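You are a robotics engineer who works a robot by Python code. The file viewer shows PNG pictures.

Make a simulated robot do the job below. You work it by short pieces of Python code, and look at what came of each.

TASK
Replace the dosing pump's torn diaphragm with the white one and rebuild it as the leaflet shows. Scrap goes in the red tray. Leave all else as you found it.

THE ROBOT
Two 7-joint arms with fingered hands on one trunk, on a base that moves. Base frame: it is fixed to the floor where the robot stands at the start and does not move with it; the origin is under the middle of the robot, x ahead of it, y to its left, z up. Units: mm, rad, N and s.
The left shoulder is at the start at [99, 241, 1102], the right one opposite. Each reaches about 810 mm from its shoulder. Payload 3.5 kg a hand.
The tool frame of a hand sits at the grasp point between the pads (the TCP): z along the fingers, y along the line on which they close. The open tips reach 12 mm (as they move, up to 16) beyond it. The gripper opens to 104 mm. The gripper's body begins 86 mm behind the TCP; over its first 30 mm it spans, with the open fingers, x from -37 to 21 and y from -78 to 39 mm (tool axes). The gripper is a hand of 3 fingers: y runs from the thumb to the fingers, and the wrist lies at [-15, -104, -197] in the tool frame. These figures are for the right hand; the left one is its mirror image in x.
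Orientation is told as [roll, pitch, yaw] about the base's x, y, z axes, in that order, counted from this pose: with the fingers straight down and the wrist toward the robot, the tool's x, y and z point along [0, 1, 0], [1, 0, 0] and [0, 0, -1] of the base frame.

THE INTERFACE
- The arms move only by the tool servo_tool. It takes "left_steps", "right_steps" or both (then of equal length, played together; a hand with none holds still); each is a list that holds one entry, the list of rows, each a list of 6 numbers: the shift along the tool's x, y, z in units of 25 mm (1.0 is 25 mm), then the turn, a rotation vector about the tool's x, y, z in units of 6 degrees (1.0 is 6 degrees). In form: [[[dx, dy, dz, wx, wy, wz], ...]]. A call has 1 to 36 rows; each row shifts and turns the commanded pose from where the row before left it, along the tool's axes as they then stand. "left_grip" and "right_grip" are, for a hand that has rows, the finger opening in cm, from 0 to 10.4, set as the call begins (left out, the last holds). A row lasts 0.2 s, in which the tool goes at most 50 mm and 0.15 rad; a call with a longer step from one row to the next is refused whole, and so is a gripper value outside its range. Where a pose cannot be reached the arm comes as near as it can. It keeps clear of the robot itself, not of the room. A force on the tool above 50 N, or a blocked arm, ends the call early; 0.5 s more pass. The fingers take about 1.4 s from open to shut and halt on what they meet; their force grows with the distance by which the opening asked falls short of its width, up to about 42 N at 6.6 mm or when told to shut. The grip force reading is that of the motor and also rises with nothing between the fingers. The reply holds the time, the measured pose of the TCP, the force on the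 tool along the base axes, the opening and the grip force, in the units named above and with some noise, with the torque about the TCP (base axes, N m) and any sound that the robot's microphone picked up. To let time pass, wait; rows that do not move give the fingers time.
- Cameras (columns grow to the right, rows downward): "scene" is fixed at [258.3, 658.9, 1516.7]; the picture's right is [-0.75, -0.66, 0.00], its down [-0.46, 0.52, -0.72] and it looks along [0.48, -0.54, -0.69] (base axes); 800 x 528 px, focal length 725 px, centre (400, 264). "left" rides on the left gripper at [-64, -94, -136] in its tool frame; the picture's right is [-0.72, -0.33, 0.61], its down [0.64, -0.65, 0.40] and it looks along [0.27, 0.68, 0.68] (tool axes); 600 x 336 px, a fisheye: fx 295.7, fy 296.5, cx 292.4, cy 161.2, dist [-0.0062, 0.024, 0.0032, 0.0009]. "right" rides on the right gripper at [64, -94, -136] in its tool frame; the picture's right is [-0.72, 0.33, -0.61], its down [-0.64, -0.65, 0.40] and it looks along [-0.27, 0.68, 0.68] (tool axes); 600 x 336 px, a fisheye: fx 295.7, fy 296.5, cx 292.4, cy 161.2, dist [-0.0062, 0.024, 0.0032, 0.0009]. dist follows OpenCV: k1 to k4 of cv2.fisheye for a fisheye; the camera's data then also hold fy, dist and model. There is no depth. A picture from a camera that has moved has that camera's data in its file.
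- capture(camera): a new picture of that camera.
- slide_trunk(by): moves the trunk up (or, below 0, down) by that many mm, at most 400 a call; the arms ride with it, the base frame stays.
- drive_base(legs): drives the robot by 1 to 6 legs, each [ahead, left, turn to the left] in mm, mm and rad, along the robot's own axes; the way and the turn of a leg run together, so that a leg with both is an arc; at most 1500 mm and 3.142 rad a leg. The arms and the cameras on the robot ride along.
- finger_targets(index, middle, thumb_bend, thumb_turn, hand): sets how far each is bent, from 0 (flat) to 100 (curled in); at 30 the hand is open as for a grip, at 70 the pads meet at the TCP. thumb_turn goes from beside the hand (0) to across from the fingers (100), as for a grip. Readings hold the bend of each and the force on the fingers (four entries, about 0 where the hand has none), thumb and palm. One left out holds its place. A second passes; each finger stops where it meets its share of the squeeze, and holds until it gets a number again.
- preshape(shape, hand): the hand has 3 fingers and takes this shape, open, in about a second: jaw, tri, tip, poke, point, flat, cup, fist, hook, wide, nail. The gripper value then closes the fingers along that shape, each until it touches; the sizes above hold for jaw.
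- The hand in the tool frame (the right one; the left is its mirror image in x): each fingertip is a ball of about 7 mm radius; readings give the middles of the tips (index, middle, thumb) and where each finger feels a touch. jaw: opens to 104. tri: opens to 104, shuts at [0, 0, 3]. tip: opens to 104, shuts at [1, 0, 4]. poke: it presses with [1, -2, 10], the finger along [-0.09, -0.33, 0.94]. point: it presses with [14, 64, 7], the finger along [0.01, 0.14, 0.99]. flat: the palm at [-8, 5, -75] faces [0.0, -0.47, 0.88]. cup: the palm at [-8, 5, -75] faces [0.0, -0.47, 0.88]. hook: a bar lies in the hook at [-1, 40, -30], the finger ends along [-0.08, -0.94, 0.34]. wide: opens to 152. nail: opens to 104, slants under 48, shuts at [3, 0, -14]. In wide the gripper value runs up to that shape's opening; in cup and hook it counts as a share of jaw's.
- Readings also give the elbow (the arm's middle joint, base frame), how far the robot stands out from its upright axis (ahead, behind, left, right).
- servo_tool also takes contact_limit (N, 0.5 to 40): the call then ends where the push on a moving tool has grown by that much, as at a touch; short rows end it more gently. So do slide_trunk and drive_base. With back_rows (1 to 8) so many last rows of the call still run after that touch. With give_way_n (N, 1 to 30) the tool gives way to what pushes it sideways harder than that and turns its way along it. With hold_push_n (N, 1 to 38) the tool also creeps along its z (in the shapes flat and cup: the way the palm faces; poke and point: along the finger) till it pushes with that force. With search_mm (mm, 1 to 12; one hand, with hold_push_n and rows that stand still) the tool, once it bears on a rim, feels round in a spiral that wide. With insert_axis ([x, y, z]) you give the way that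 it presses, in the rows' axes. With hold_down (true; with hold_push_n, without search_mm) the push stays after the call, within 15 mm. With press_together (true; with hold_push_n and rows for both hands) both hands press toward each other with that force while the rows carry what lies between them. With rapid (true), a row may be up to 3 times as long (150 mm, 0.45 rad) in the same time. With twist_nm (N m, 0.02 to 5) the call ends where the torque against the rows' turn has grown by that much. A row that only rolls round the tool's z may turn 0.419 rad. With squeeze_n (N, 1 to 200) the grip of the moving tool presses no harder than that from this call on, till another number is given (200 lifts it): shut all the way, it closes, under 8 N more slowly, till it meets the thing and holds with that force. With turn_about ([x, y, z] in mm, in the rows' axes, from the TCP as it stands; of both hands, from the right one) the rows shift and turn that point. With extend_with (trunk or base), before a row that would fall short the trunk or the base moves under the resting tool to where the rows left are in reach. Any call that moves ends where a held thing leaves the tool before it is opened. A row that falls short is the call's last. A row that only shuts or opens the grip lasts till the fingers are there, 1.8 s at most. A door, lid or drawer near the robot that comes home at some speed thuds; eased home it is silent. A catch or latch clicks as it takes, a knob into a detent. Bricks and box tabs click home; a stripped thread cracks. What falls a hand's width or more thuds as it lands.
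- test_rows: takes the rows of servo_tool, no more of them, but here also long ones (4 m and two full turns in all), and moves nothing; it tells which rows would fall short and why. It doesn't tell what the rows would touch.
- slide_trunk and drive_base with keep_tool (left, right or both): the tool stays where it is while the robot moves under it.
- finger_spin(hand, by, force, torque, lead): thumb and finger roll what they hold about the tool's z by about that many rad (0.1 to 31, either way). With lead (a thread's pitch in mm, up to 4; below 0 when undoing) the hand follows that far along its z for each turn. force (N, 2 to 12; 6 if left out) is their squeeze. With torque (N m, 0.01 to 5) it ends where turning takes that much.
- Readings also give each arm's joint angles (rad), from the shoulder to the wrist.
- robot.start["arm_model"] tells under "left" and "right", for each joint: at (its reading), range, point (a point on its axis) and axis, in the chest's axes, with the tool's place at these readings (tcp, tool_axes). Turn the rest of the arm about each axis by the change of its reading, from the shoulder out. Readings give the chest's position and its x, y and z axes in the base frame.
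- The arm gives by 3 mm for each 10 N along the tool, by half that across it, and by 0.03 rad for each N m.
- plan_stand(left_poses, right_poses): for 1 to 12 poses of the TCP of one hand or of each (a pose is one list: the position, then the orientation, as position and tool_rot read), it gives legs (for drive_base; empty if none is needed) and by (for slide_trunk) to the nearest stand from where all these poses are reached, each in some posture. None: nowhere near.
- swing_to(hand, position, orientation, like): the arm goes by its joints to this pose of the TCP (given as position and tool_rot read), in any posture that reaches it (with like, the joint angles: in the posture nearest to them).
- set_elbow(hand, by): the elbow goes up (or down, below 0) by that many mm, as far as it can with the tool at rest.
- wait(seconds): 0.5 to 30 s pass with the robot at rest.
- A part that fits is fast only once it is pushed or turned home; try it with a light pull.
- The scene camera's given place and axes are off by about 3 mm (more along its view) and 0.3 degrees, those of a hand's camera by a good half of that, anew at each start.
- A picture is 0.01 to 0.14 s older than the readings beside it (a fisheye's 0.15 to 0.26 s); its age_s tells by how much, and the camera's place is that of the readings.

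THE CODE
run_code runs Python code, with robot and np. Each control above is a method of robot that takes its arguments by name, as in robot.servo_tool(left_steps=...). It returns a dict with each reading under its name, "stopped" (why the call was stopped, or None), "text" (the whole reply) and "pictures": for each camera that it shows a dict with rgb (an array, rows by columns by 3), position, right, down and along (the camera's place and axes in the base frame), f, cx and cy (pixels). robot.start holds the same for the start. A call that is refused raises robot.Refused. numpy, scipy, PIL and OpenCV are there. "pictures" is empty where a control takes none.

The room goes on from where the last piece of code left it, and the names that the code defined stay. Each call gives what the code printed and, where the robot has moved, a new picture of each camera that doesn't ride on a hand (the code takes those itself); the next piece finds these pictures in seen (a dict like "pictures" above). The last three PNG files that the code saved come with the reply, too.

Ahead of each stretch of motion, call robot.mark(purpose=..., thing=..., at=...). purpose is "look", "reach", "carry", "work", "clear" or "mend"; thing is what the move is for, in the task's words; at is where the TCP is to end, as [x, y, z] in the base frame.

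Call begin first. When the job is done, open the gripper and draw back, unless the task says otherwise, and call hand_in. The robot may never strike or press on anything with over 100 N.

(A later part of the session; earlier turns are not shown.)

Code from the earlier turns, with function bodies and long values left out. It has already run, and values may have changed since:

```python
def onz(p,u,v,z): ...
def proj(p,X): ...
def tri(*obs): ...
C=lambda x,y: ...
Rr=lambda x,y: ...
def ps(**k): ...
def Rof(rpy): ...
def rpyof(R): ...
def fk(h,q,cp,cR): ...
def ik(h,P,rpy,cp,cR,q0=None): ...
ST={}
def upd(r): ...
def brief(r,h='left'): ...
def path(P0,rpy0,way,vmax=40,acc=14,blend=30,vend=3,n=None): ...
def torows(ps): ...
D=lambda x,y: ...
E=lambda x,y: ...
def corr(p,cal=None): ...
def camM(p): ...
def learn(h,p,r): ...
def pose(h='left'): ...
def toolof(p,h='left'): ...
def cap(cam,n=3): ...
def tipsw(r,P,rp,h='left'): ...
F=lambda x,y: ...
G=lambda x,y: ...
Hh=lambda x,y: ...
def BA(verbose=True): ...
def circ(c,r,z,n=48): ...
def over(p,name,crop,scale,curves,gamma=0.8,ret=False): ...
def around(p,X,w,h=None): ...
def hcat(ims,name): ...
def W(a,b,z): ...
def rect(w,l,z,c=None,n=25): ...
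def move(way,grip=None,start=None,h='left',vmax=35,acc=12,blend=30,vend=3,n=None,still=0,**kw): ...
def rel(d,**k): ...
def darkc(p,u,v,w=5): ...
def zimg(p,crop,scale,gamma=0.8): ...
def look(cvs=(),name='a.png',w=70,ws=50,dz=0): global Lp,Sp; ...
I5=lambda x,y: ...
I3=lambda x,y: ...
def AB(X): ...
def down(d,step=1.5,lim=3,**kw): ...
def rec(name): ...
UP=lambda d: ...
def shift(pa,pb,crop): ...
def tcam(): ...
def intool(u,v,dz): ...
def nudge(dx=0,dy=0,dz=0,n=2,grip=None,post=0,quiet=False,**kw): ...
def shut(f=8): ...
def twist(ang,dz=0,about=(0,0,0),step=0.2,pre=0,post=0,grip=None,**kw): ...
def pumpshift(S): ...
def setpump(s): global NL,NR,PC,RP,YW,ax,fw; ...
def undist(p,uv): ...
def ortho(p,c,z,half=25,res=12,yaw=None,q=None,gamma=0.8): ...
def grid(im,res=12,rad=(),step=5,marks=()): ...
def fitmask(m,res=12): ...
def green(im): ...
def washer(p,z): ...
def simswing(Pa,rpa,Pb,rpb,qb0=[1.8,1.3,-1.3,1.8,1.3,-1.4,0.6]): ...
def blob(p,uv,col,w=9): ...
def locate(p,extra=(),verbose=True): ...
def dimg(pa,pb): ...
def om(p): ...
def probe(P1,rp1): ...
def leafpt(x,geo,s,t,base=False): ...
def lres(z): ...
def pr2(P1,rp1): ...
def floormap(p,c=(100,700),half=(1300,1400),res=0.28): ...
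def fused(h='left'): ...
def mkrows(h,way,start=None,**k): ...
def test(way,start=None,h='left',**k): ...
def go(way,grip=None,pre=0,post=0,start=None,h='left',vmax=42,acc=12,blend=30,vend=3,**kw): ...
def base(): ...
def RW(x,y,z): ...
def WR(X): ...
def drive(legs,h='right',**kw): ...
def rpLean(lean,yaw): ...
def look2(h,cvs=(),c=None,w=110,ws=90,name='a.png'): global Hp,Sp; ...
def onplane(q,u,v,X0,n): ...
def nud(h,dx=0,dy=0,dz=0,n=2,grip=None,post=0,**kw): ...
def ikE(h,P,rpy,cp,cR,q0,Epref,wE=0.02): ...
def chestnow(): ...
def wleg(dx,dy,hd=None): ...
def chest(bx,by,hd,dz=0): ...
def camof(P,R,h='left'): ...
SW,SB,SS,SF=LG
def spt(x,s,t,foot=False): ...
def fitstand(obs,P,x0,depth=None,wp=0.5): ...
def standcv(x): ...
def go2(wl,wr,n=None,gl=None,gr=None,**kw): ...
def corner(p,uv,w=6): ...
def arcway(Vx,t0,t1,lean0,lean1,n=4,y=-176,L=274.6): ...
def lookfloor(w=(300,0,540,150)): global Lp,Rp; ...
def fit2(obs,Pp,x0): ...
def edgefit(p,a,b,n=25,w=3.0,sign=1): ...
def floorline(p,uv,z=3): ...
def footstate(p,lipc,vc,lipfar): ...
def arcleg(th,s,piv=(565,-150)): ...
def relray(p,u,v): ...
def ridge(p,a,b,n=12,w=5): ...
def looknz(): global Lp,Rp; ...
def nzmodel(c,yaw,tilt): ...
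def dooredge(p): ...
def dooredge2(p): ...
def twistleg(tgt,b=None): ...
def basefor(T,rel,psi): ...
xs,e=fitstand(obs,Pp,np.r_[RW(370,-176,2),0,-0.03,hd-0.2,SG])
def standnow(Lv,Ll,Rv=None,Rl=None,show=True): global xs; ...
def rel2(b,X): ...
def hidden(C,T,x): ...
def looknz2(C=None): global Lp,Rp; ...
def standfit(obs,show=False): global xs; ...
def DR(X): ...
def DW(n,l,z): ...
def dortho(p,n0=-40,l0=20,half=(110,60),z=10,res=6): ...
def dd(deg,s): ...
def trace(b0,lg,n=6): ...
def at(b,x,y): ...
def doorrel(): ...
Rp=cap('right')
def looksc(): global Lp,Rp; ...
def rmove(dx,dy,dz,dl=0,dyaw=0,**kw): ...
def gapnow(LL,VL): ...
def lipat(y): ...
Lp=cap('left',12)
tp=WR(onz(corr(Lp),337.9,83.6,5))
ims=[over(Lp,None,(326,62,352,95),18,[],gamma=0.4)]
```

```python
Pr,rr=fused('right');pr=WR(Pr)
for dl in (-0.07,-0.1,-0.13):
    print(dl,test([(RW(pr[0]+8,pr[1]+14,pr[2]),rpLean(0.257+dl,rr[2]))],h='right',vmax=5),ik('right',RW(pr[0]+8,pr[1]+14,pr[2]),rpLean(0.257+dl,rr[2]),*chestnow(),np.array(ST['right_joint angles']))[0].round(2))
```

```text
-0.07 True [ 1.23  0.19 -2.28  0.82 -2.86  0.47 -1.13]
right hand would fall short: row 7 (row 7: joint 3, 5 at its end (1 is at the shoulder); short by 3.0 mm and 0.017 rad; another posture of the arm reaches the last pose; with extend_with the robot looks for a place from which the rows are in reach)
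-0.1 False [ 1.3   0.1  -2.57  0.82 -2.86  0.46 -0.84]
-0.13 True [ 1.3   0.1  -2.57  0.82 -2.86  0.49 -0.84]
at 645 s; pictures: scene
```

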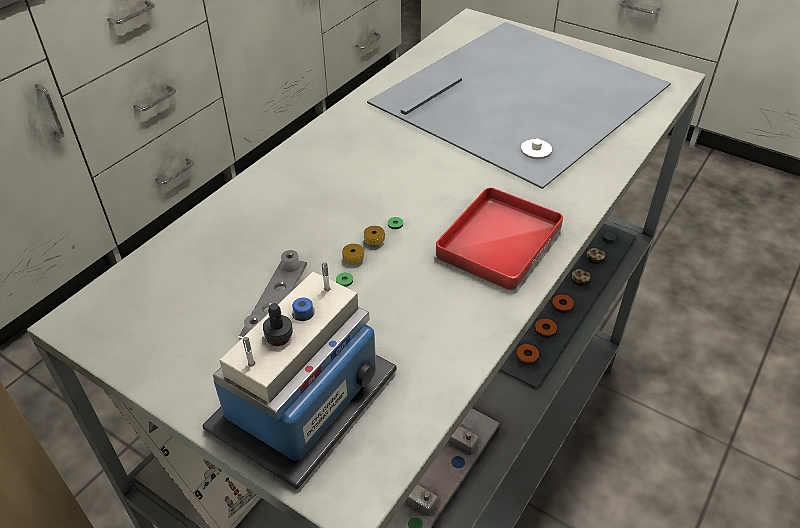

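```python
r=rmove(6.5,14,0.8,-0.07,vmax=4,post=3)
looksc()
```

```text
t 646.7 stop: None | P [824.5, 811.3, 243.5] rot [-0.004, 0.192, 0.232] F [-0.3, 0.5, -3.8] T [-0.08, 0.21, 0.04] gap 0.0 gf 32.1 
    tips [[5.9, 4.2, 4.5], [-10.9, 4.2, 3.7], [0.1, -7.4, 1.6]] ff [21.7, 14.0, 0.0, 0.1, 35.0, 0.0]
    > left_mean force: [0.04, 0.12, -0.12]
    > right_mean force: [-0.75, -0.11, -3.34]
    > right_touch: [[6.6, 0.5, 3.0], [-10.8, 0.1, 2.5], [-0.1, -3.1, 3.7]]
    > right joints allow a turn about the tool's z of: [0.698, 0.0]
    > stops so far: 1
    rows 7 camP [824.  811.8 243.3] [-0.0041, 0.1933, 0.2319] q [1.25, 0.194, -2.306, 0.84, -2.848, 0.478, -1.122] elbow [706.2, 672.1, 706.5]
[578.0, 240.0, 419.0, 354.0] [ 520.2 -167.7  243.4]
door [60.9 12.1 24.8 37.5 50.3  nan 75.9 88.8]
at 647 s; pictures: scene, a.png
```

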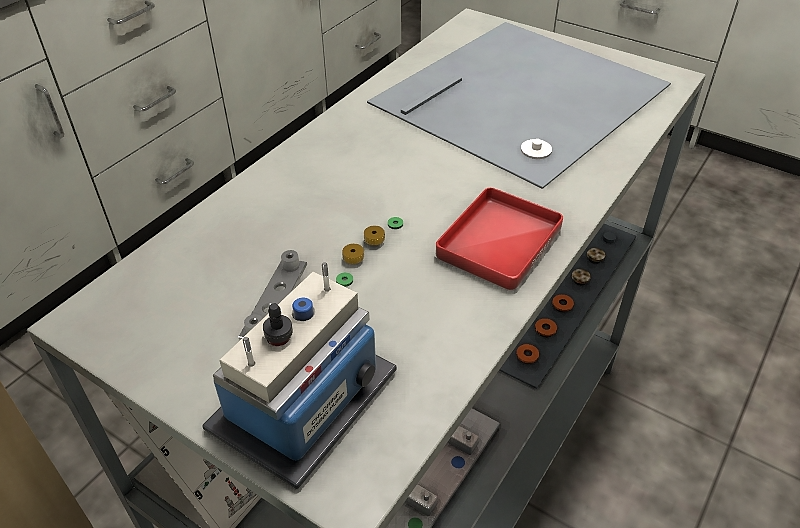

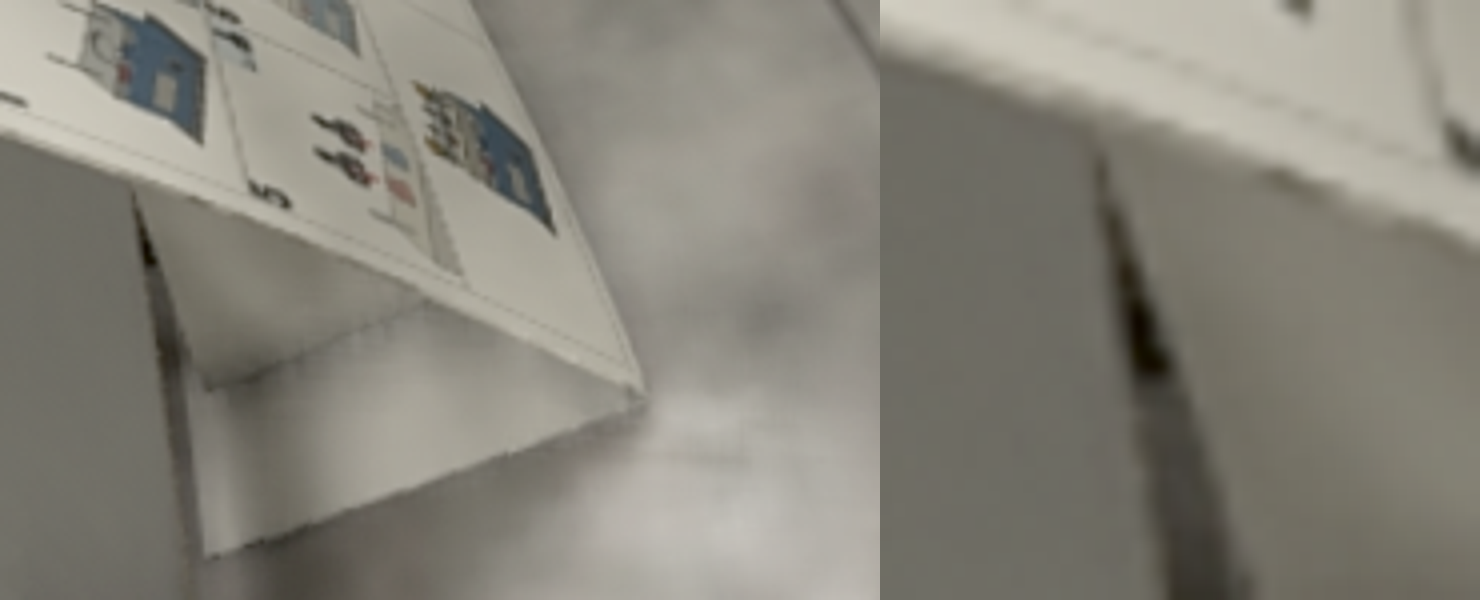

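```python
Lp=cap('left',12)
standfit([(Lp,'LL',(351,159.3)),(Lp,'VL',(462.2,119.3))]);print(lipat(-145),lipat(30));footstate(Lp,(351,159.3),(462.2,119.3),(346.6,116))
print([WR(onz(corr(Lp),u,v,14)) for u,v in ridge(Lp,(338,110),(352,215),n=3,w=7)])
ims=[over(Lp,None,(326,62,352,95),18,[],gamma=0.4)]
for g in (35,50,70):
    t_=0.45;yw=np.pi/2-np.radians(g);a_=np.array([np.cos(yw)*np.cos(t_),np.sin(yw)*np.cos(t_),-np.sin(t_)]);c=tp-29*a_;print(g,c.round(1))
    ims.append(over(Lp,None,(326,62,352,95),18,nzmodel(c,yw,t_)+[np.linspace(spt(xs,SW/2,SF,1),spt(xs,-SW/2,SF,1),200)],gamma=0.4))
hcat(ims,'a.png')
```

```text
[682.498, 793.325, 9.173, 0.03, 0.038, 0.18, -0.563, 270.461] [-0.  -0.   0.  -0.   0.   0.  -0.  -0.1  0. ] yaw rel hand -0.052
{'VL': [-173.0, 190.9, 15.4], 'VR': [-178.4, -226.9, 2.9], 'LL': [16.7, 188.7, 8.2], 'LR': [11.3, -229.1, -4.3]}
(np.float64(568.0), np.float64(2.5)) (np.float64(574.7), np.float64(7.7))
side dir -0.0165 lip dir -0.006 corner [578.   43.4] V [385.3  45.9   3. ] res 0.47 0.32
code107:4: RuntimeWarning: invalid value encountered in divide
  im=p['rgb'].astype(np.float32);g=cv2.GaussianBlur(im[...,0]-im[...,2],(0,0),0.7)/cv2.GaussianBlur(im.mean(2),(0,0),0.7)
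[array([571.9, -55.4,  14. ]), array([571.4,  55.3,  14. ]), array([569. , 145.5,  14. ])]
35 [ 568.2 -157.9   17.6]
50 [ 563.2 -153.3   17.6]
70 [ 558.7 -145.4   17.6]
at 647 s; pictures: a.png
```

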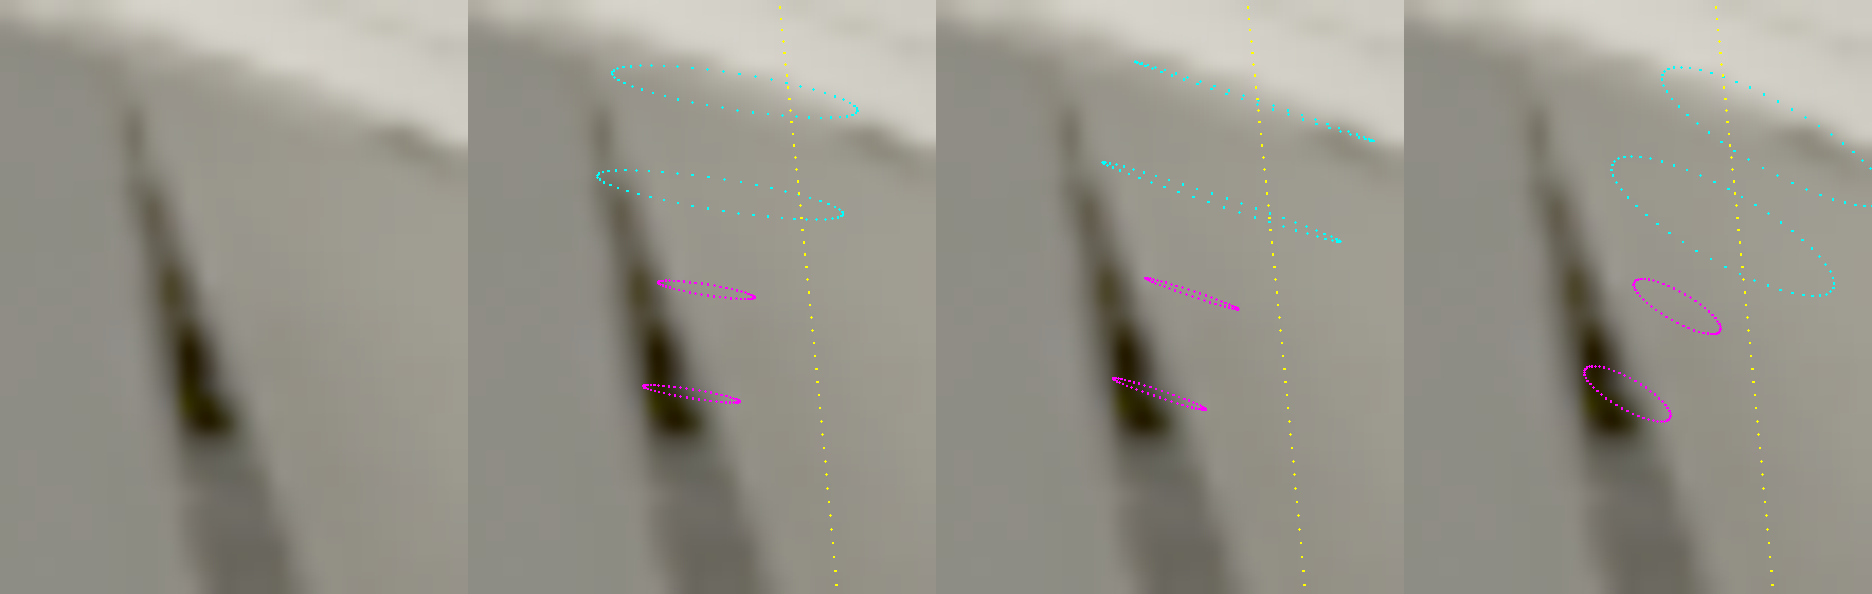

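```python
r=rmove(-36,-14,0,0.33,vmax=8,acc=3,post=3)
Lp=cap('left',5);Rp=cap('right',5);print('door',dooredge2(cap('scene')))
hcat([over(Lp,None,(300,20,440,170),5,[],gamma=0.6),over(Rp,None,(180,60,340,210),5,[],gamma=0.6)],'a.png')
```

```text
t 650.8 stop: None | P [797.5, 794.2, 247.0] rot [0.007, 0.504, 0.233] F [3.6, 2.4, 7.2] T [0.05, -0.04, -0.02] gap 0.0 gf 31.8 
    tips [[6.5, 2.6, 3.7], [-10.9, 1.9, 3.0], [0.3, -7.6, 3.2]] ff [21.7, 12.2, 0.1, 0.0, 32.9, 0.1]
    > left_mean force: [0.05, 0.08, -0.21]
    > right_mean force: [4.43, 2.29, 7.15]
    > right_touch: [[5.1, -1.1, 4.1], [-11.3, -1.6, 2.6], [1.4, -4.0, 1.8]]
    > right joints allow a turn about the tool's z of: [0.524, 0.0]
    > stops so far: 1
    rows 16 camP [795.5 795.  245.2] [0.0091, 0.5063, 0.2353] q [1.236, 0.211, -2.135, 0.723, -1.932, 0.464, -2.133] elbow [709.7, 669.2, 704.9]
[568.0, 240.0, 417.0, 355.0] [ 489.4 -178.2  246.1]
door [60.9 11.9 24.5 37.2 50.1 62.9 75.7 88.4]
at 651 s; pictures: scene, a.png
```

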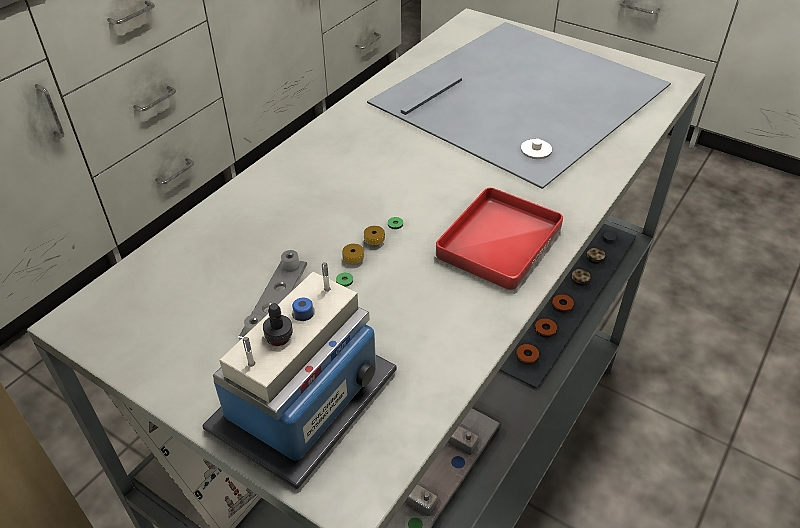

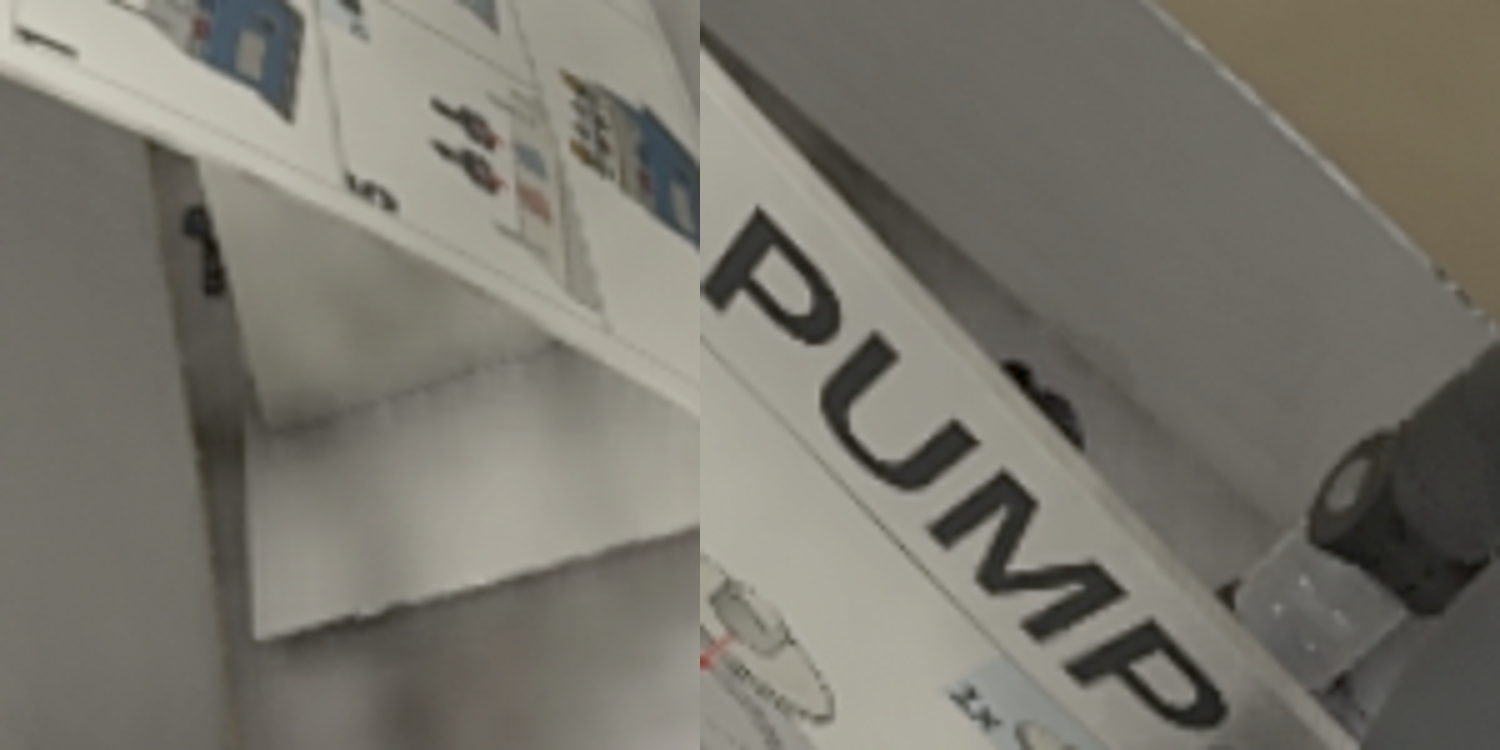

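```python
hcat([over(Lp,None,(240,0,480,170),4,[],gamma=0.6),over(Rp,None,(0,0,600,336),1.5,[],gamma=0.6)],'b.png')
print('tip L',WR(onz(corr(Lp),342.8,77.8,5)),'cap edge L',WR(onz(corr(Lp),337.3,64.4,15)),'tip R',WR(onz(corr(Rp),243,134.5,8)),'cap R',WR(onz(corr(Rp),254,143,20)))
print([WR(onz(corr(Lp),u,v,14)) for u,v in ridge(Lp,(338,110),(352,215),n=3,w=7)])
```

```text
tip L [ 570.  -146.4    5. ] cap edge L [ 573. -181.   15.] tip R [ 568.1 -148.3    8. ] cap R [ 566.7 -166.6   20. ]
[array([580.3, -59.5,  14. ]), array([581.8,  52. ,  14. ]), array([579.6, 143.2,  14. ])]
at 651 s; pictures: b.png
```

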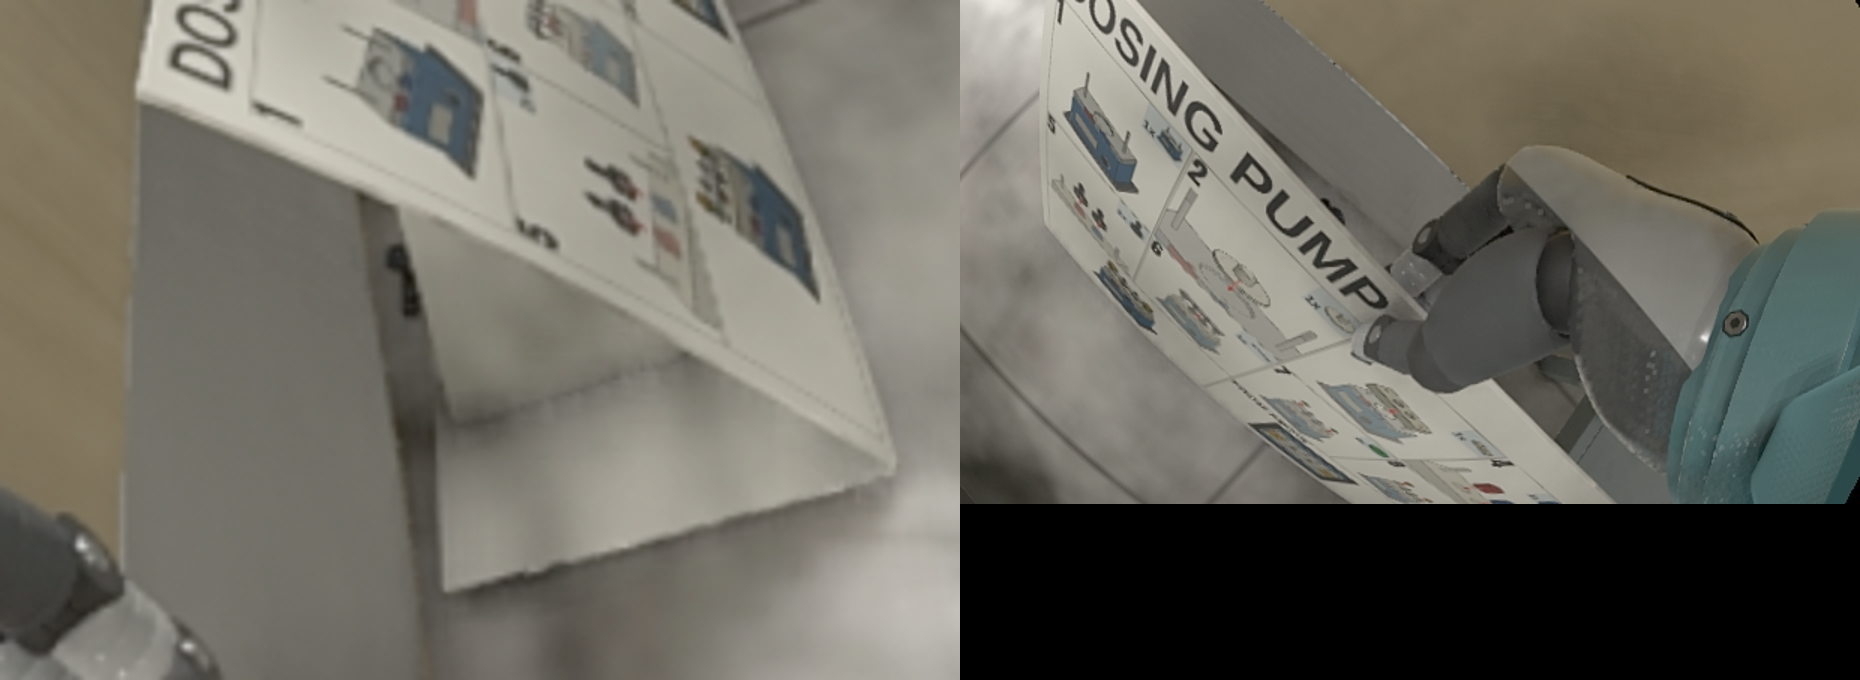

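```python
standfit([(Lp,'LL',(350.8,147.6)),(Lp,'VL',(463.6,116.6)),(Lp,'TL',(274,23.5)),(Rp,'VL',(56.5,149.5))]);print(lipat(-165),lipat(30));footstate(Lp,(350.8,147.6),(463.6,116.6),(349,108))
ims=[]
for g,zc in ((10,15),(10,21),(25,18)):
    tp=np.array([569,-146,5.]);t_=np.arcsin((zc-5)/29);yw=np.pi/2-np.radians(g);a_=np.array([np.cos(yw)*np.cos(t_),np.sin(yw)*np.cos(t_),-np.sin(t_)]);c=tp-29*a_;print(g,c.round(1))
    cv=nzmodel(c,yw,t_)+[np.linspace(spt(xs,SW/2,SF,1),spt(xs,-SW/2,SF,1),200)]
    ims.append(over(Lp,None,(330,55,356,88),12,cv,gamma=0.4));ims.append(over(Rp,None,(232,125,262,158),10,cv,gamma=0.4))
hcat(ims,'a.png')
```

```text
[672.838, 778.375, 5.849, -0.012, -0.039, 0.146, -4.845, 267.304] [ 1.3  0.5  0.7 -0.8 -0.4 -0.3  1.3 -1.3 -0.4  0.   0.3 -0.5 -0.3] yaw rel hand -0.088
{'VL': [-178.4, 178.0, 3.4], 'VR': [-197.6, -239.6, 8.3], 'LL': [11.1, 169.3, 10.8], 'LR': [-8.1, -248.2, 15.8]}
(np.float64(555.5), np.float64(13.1)) (np.float64(569.2), np.float64(10.8))
side dir -0.1243 lip dir -0.0694 corner [575.7  20.5] V [381.4  41.6   3. ] res 0.56 0.4
10 [ 564.3 -172.8   15. ]
10 [ 564.8 -169.8   21. ]
25 [ 558.  -169.5   18. ]
at 651 s; pictures: a.png
```

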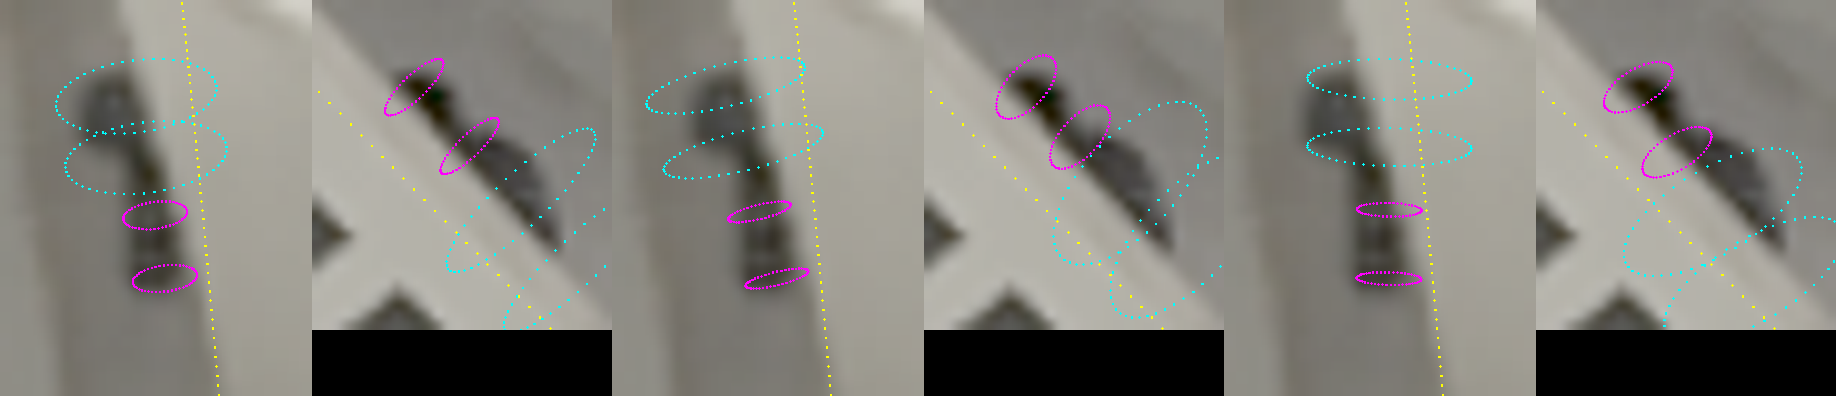

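```python
a,e=tri((corr(Lp),342.8,77.8),(corr(Rp),241.5,134.5));print('tip',WR(a),e)
a,e=tri((corr(Lp),336.8,64.6),(corr(Rp),252.0,141.5));print('cap edge',WR(a),e)
ims=[]
for g,zc in ((25,24),(30,27),(40,24)):
    tp=np.array([569.5,-146,5.]);t_=np.arcsin((zc-5)/29);yw=np.pi/2-np.radians(g);a_=np.array([np.cos(yw)*np.cos(t_),np.sin(yw)*np.cos(t_),-np.sin(t_)]);c=tp-29*a_;print(g,c.round(1))
    cv=nzmodel(c,yw,t_)+[np.linspace(spt(xs,SW/2,SF,1),spt(xs,-SW/2,SF,1),200)]
    ims.append(over(Lp,None,(330,55,356,88),12,cv,gamma=0.4));ims.append(over(Rp,None,(232,125,262,158),10,cv,gamma=0.4))
hcat(ims,'a.png')
```

```text
tip [ 568.9 -146.7    4.6] [1.3, 1.3]
cap edge [ 565.4 -161.6   30.3] [1.5, 1.5]
25 [ 560.2 -165.9   24. ]
30 [ 560.1 -162.4   27. ]
40 [ 555.4 -162.8   24. ]
at 651 s; pictures: a.png
```

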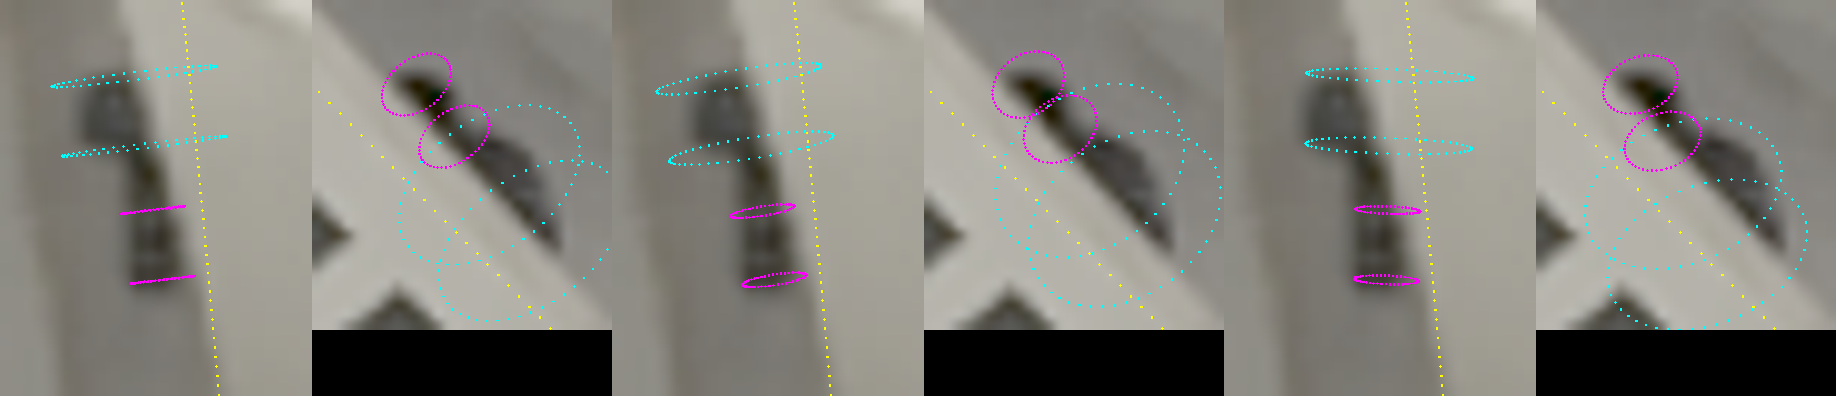

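```python
r=rmove(12,0,-1,-0.06,vmax=4,post=3)
def look3():
    global Lp,Rp
    Lp=cap('left',8);Rp=cap('right',8);print('door',dooredge2(cap('scene')))
    hcat([over(Lp,None,(300,20,490,170),4,[],gamma=0.6),over(Lp,None,(322,50,362,100),12,[],gamma=0.45),over(Rp,None,(215,100,285,175),8,[],gamma=0.5)],'a.png')
look3()
```

```text
t 653.3 stop: None | P [803.1, 793.5, 242.9] rot [-0.002, 0.453, 0.231] F [-0.9, -0.5, -1.4] T [0.02, 0.05, -0.02] gap 0.0 gf 32.4 
    tips [[6.5, 2.6, 3.7], [-10.9, 1.9, 3.0], [0.3, -7.6, 3.2]] ff [20.5, 11.5, 0.1, 0.0, 31.1, 0.1]
    > left_mean force: [0.21, 0.09, 0.11]
    > right_mean force: [0.06, 0.2, -1.78]
    > right_touch: [[6.3, -0.3, 3.0], [-10.0, -1.7, 2.9], [0.0, -4.4, 3.2]]
    > right joints allow a turn about the tool's z of: [0.524, -0.175]
    > stops so far: 1
    rows 6 camP [804.  794.6 242.4] [-0.0017, 0.4552, 0.2302] q [1.21, 0.215, -2.086, 0.714, -2.084, 0.457, -2.046] elbow [704.0, 667.0, 704.0]
[573.0, 240.0, 418.0, 355.0] [ 496.2 -180.3  242.7]
door [60.8 11.9 24.6 37.3 50.1 77.6 75.7 88.5]
at 653 s; pictures: scene, a.png
```

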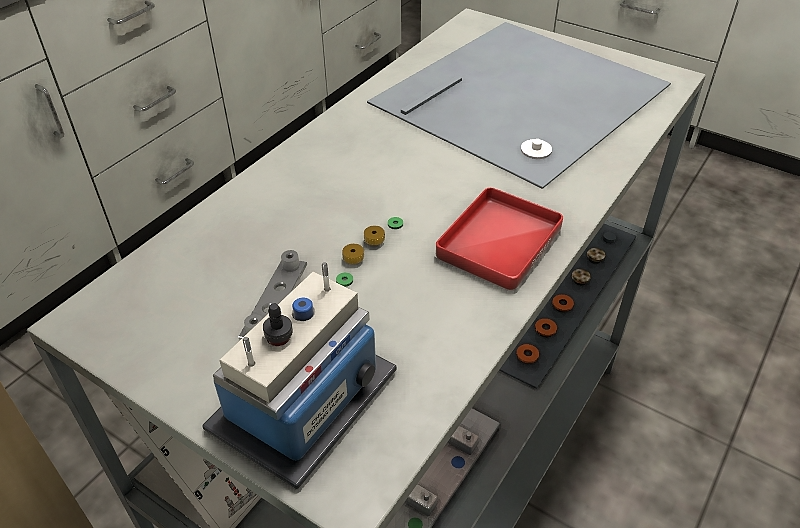

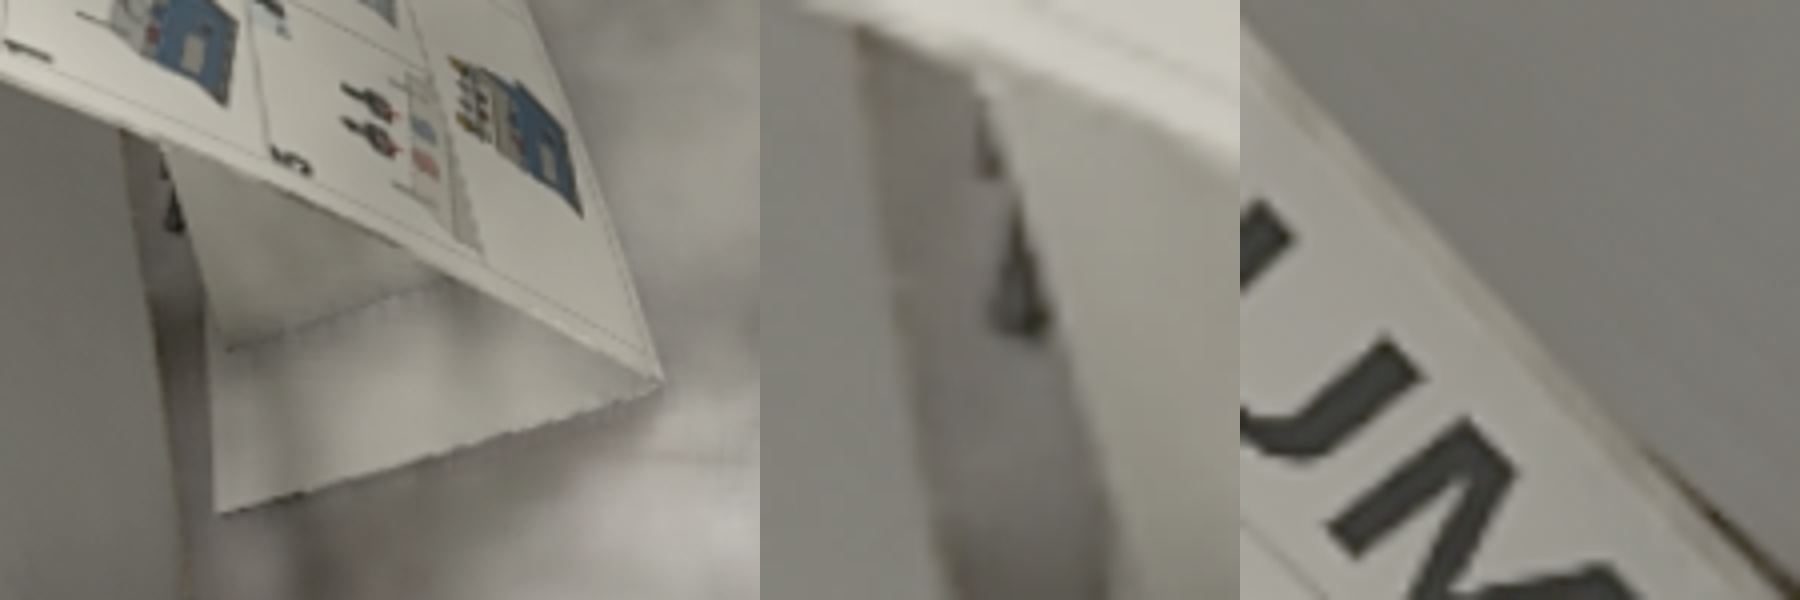

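```python
standfit([(Lp,'LL',(353.7,148.2)),(Lp,'VL',(466.2,115.0))]);print(lipat(-170),lipat(30));footstate(Lp,(353.7,148.2),(466.2,115.0),(351.5,105))
def nzfit(tipuv,gs,zc=18,crop=(330,50,356,88)):
    tp=WR(onz(corr(Lp),*tipuv,5));print('tip',tp);ims=[over(Lp,None,crop,15,[],gamma=0.4)]
    for g in gs:
        t_=np.arcsin((zc-5)/29);yw=np.pi/2-np.radians(g);a_=np.array([np.cos(yw)*np.cos(t_),np.sin(yw)*np.cos(t_),-np.sin(t_)]);c=tp-29*a_;print(g,c.round(1))
        ims.append(over(Lp,None,crop,15,nzmodel(c,yw,t_)+[np.linspace(spt(xs,SW/2,SF,1),spt(xs,-SW/2,SF,1),200)],gamma=0.4))
    hcat(ims,'a.png')
nzfit((343.3,76.3),(25,40,55))
```

```text
[657.118, 788.482, 12.74, 0.043, 0.054, 0.094, 1.335, 269.018] [ 0.   0.  -0.   0.  -0.  -0.   0.   0.1 -0.1] yaw rel hand -0.137
{'VL': [-180.6, 189.9, 21.7], 'VR': [-222.4, -225.7, 3.8], 'LL': [8.1, 171.3, 11.5], 'LR': [-33.7, -244.2, -6.4]}
(np.float64(541.0), np.float64(2.9)) (np.float64(566.2), np.float64(11.5))
side dir -0.103 lip dir -0.0904 corner [570.9  23.6] V [376.9  40.8   3. ] res 0.41 0.33
tip [ 568.5 -149.5    5. ]
25 [ 557.5 -173.    18. ]
40 [ 551.8 -169.4   18. ]
55 [ 547.3 -164.4   18. ]
at 653 s; pictures: a.png
```

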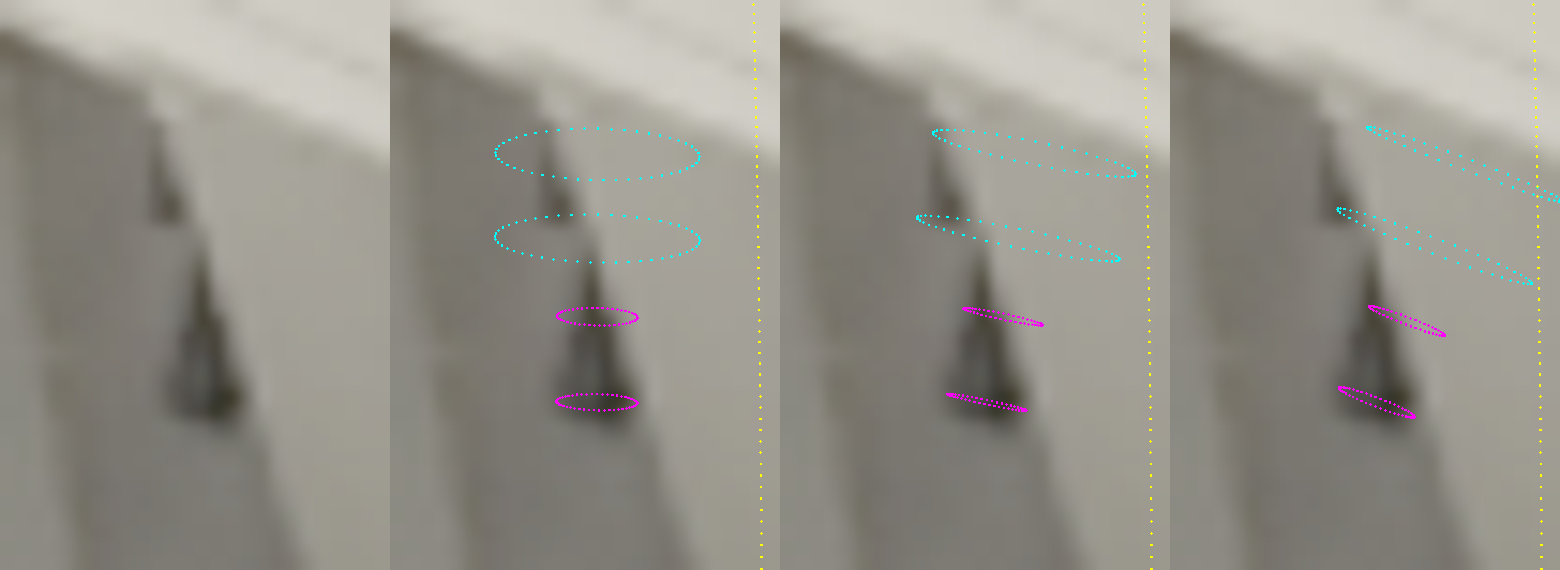

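```python
Pr,rr=fused('right');pr=WR(Pr);print(pr,test([(RW(pr[0]+23,pr[1]+28,pr[2]),rpLean(0.2,rr[2]))],h='right',vmax=5))
r=rmove(23,28,0.3,-0.25,vmax=7,post=3)
look3()
```

```text
[ 496.2 -180.3  242.7] True
t 656.8 stop: None | P [820.2, 828.0, 243.9] rot [0.001, 0.209, 0.233] F [-0.7, 0.1, -1.0] T [-0.05, 0.18, 0.03] gap 0.0 gf 31.9 
    tips [[6.5, 2.6, 3.7], [-11.4, 2.0, 4.0], [0.4, -7.9, 2.6]] ff [20.3, 14.4, 0.0, 0.0, 34.4, 0.0]
    > left_mean force: [0.07, 0.1, 0.04]
    > right_mean force: [-0.22, 0.29, -1.31]
    > right_touch: [[5.5, 0.1, 3.4], [-10.7, -1.0, 1.9], [-0.4, -4.3, 4.4]]
    > right joints allow a turn about the tool's z of: [0.698, -0.698]
    > stops so far: 1
    rows 14 camP [819.6 827.3 243.4] [0.0005, 0.2109, 0.2358] q [1.145, 0.216, -1.993, 0.803, -2.829, 0.513, -1.44] elbow [691.2, 663.6, 691.7]
[579.0, 240.0, 418.0, 355.0] [ 519.4 -151.   243.7]
door [60.9 11.9 24.5 37.3 50.1 77.7 75.8 88.5]
at 657 s; pictures: scene, a.png
```

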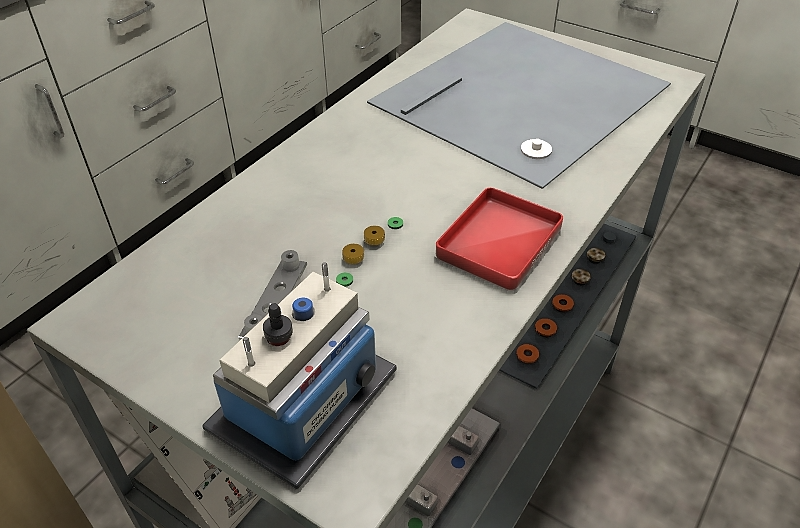

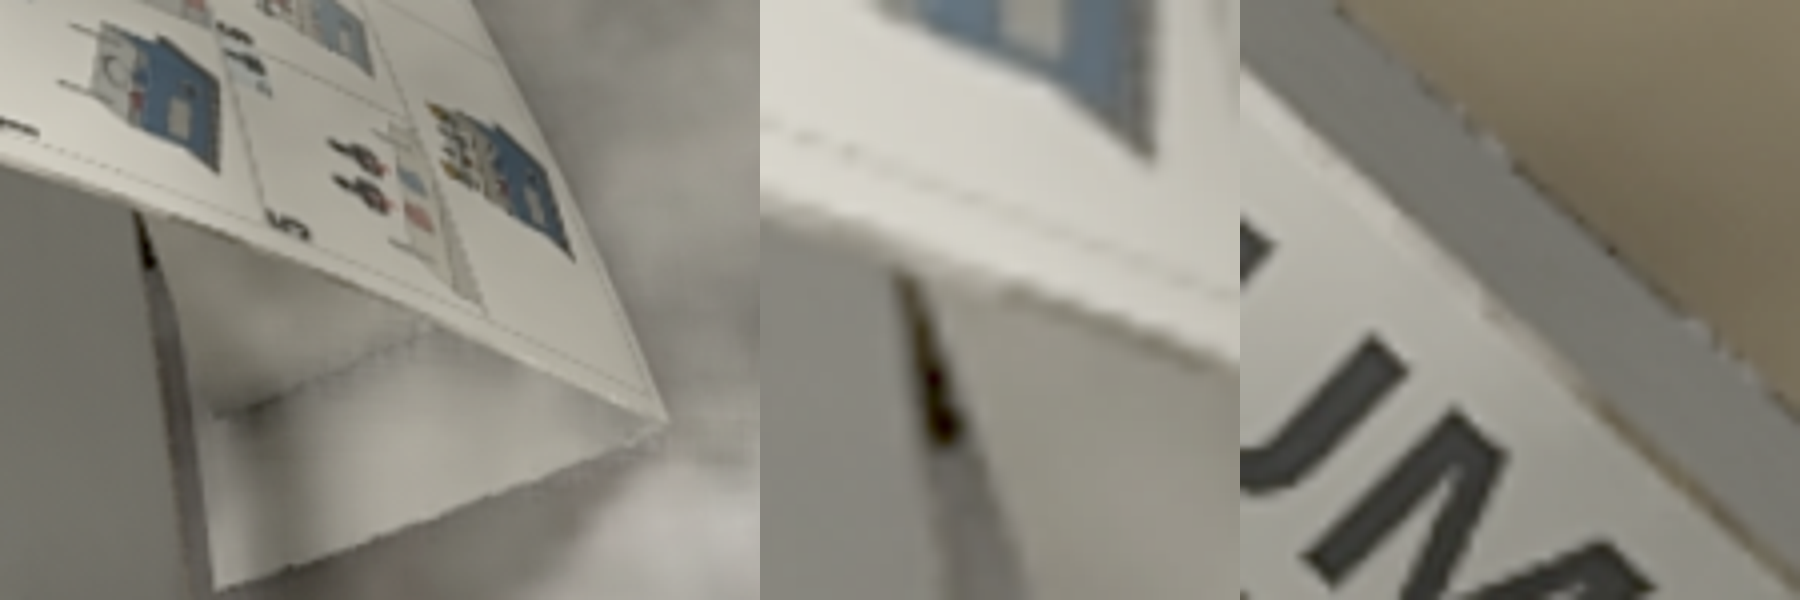

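```python
hd=base()[2];best=None
for P_ in ((523,270,260),(523,265,272),(523,255,280),(520,245,280)):
    ok=test([(RW(*P_),(0,0,hd-1.15))],vmax=12,acc=6)
    if ok: best=P_;break
print(best)
r=go([(RW(*best),(0,0,hd-1.15))],h='left',vmax=12,acc=6);print(r['stands out'])
Lp=cap('left',8);A_=over(Lp,None,(290,30,400,180),5,[],gamma=0.5)
r=drive([[-1,30,0]],contact_limit=6);print(WR(fused('right')[0]))
Lp=cap('left',8);print('door',dooredge2(cap('scene')));hcat([A_,over(Lp,None,(290,30,490,180),5,[],gamma=0.5)],'a.png')
```

```text
left hand would fall short: row 4 (row 4: the arm is stretched; short by 3.0 mm and 0.0 rad; no clear posture reaches the last pose from here; it does with the base 100.0 mm ahead and 0.0 to the left; it does with the tool turned by [0.524, -0.07, 0.0] rad about the base axes; with extend_with the robot looks for a place from which the rows are in reach)
(523, 265, 272)
t 658.2 stop: None | P [735.5, 1236.2, 272.7] rot [0.0, -0.001, -0.929] F [-0.3, -0.4, -0.5] T [0.02, 0.0, -0.01] gap 40.8 gf 0.0 
    tips [[-6.0, 27.3, 4.0], [11.5, 26.5, 3.7], [0.0, -27.8, 3.1]] ff [0.0, 0.0, 0.0, 0.0, 0.1, 0.0]
    > right_touch: [[6.1, -0.1, 2.8], [-11.4, -0.7, 2.6], [-0.4, -3.7, 4.3]]
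    > left joints allow a turn about the tool's z of: [0.0, -1.222]
    > stops so far: 1
    rows 5 camP [ 735.2 1235.3  272. ] [-0.0007, -0.0018, -0.9293] q [0.995, 0.457, -1.319, 0.497, 2.402, -0.654, -1.995] elbow [521.3, 1269.1, 694.3]
[579.0, 240.0, 431.0, 355.0]
t 659.5 stop: None | P [813.6, 858.4, 242.6] rot [0.001, 0.209, 0.235] F [-0.4, 0.9, -1.1] T [-0.04, 0.13, 0.09] gap 0.0 gf 32.5 
    tips [[6.5, 2.6, 3.7], [-11.4, 2.0, 4.0], [0.4, -7.9, 2.6]] ff [20.0, 14.5, 0.0, 0.0, 34.1, 0.0]
    > right_touch: [[5.5, 0.5, 2.4], [-10.8, -0.1, 2.9], [-1.0, -4.0, 3.7]]
    > stops so far: 1
    base [275.3, 895.0, 0.215] stands out [579.0, 240.0, 430.0, 354.0]
[ 517.5 -150.7  243. ]
door [43.9 11.9 24.5 37.4 50.1  nan 75.7 88.4]
at 660 s; pictures: scene, a.png
```

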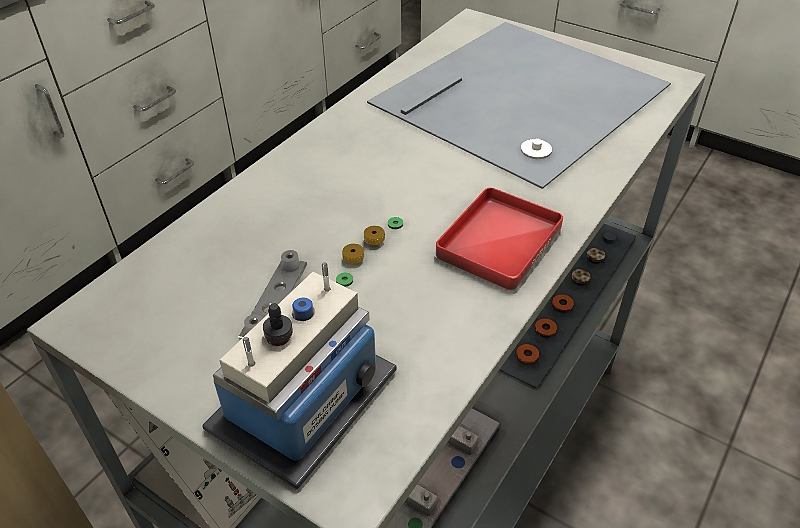

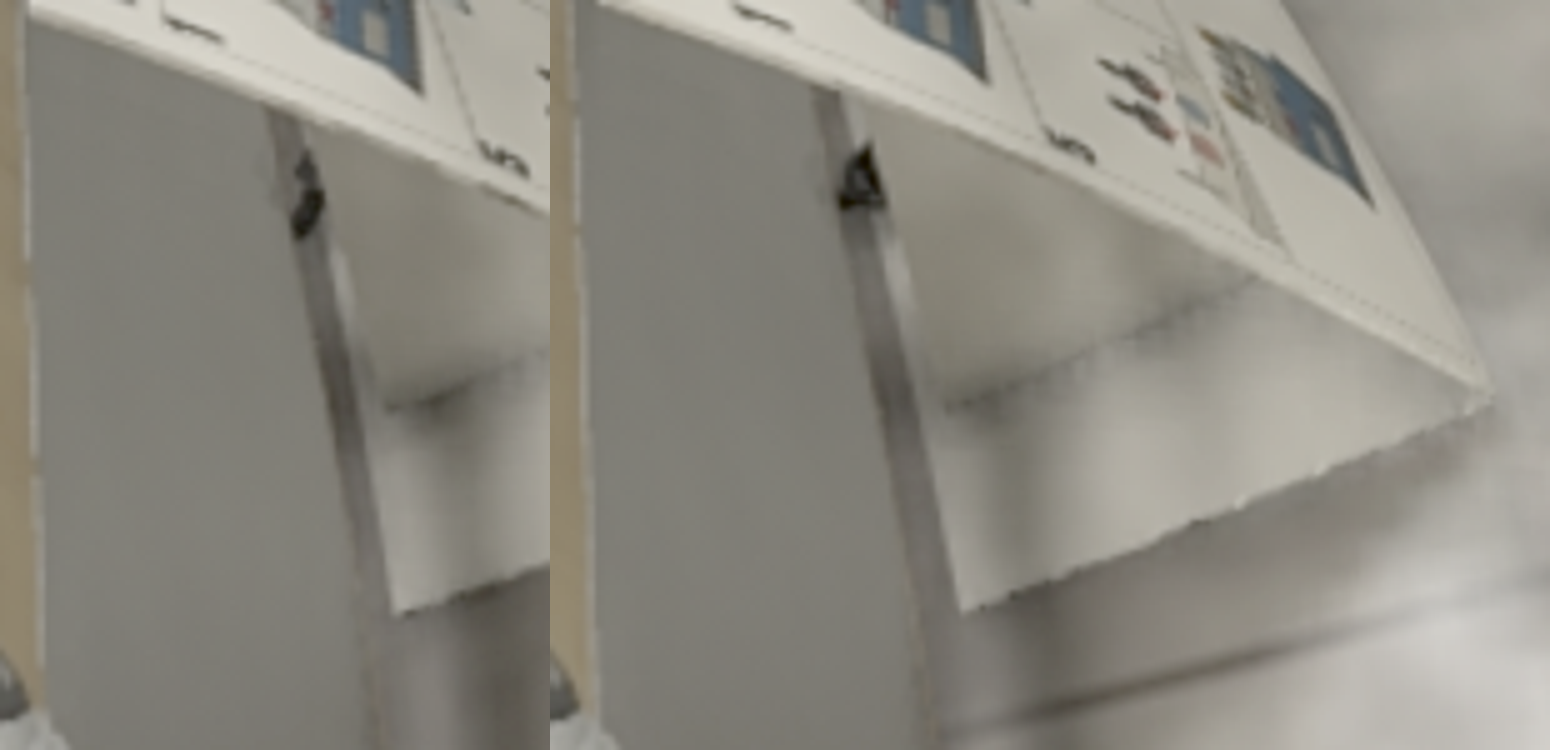

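```python
Lp=cap('left',14)
footstate(Lp,(372.2,152.2),(479,110),(360,85))
print([WR(onz(corr(Lp),u,v,14)) for u,v in ridge(Lp,(350,90),(366,175),n=3,w=5)])
def nzfit(tipuv,gs,zc=18,crop=(338,48,368,82),sc=15):
    tp=WR(onz(corr(Lp),*tipuv,5));print('tip',tp);ims=[over(Lp,None,crop,sc,[],gamma=0.4)]
    for g in gs:
        t_=np.arcsin((zc-5)/29);yw=np.pi/2-np.radians(g);a_=np.array([np.cos(yw)*np.cos(t_),np.sin(yw)*np.cos(t_),-np.sin(t_)]);c=tp-29*a_;print(g,c.round(1))
        ims.append(over(Lp,None,crop,sc,nzmodel(c,yw,t_),gamma=0.4))
    hcat(ims,'a.png')
nzfit((348.5,70),(60,85,110))
```

```text
side dir 0.0247 lip dir 0.0346 corner [568.3  62.2] V [377.   58.2   3. ] res 0.67 0.29
[array([575.5, -80.2,  14. ]), array([574.2,  23. ,  14. ]), array([571.3, 107.1,  14. ])]
tip [ 585.4 -150.4    5. ]
60 [ 563.  -163.4   18. ]
85 [ 559.6 -152.7   18. ]
110 [ 561.  -141.5   18. ]
at 660 s; pictures: a.png
```

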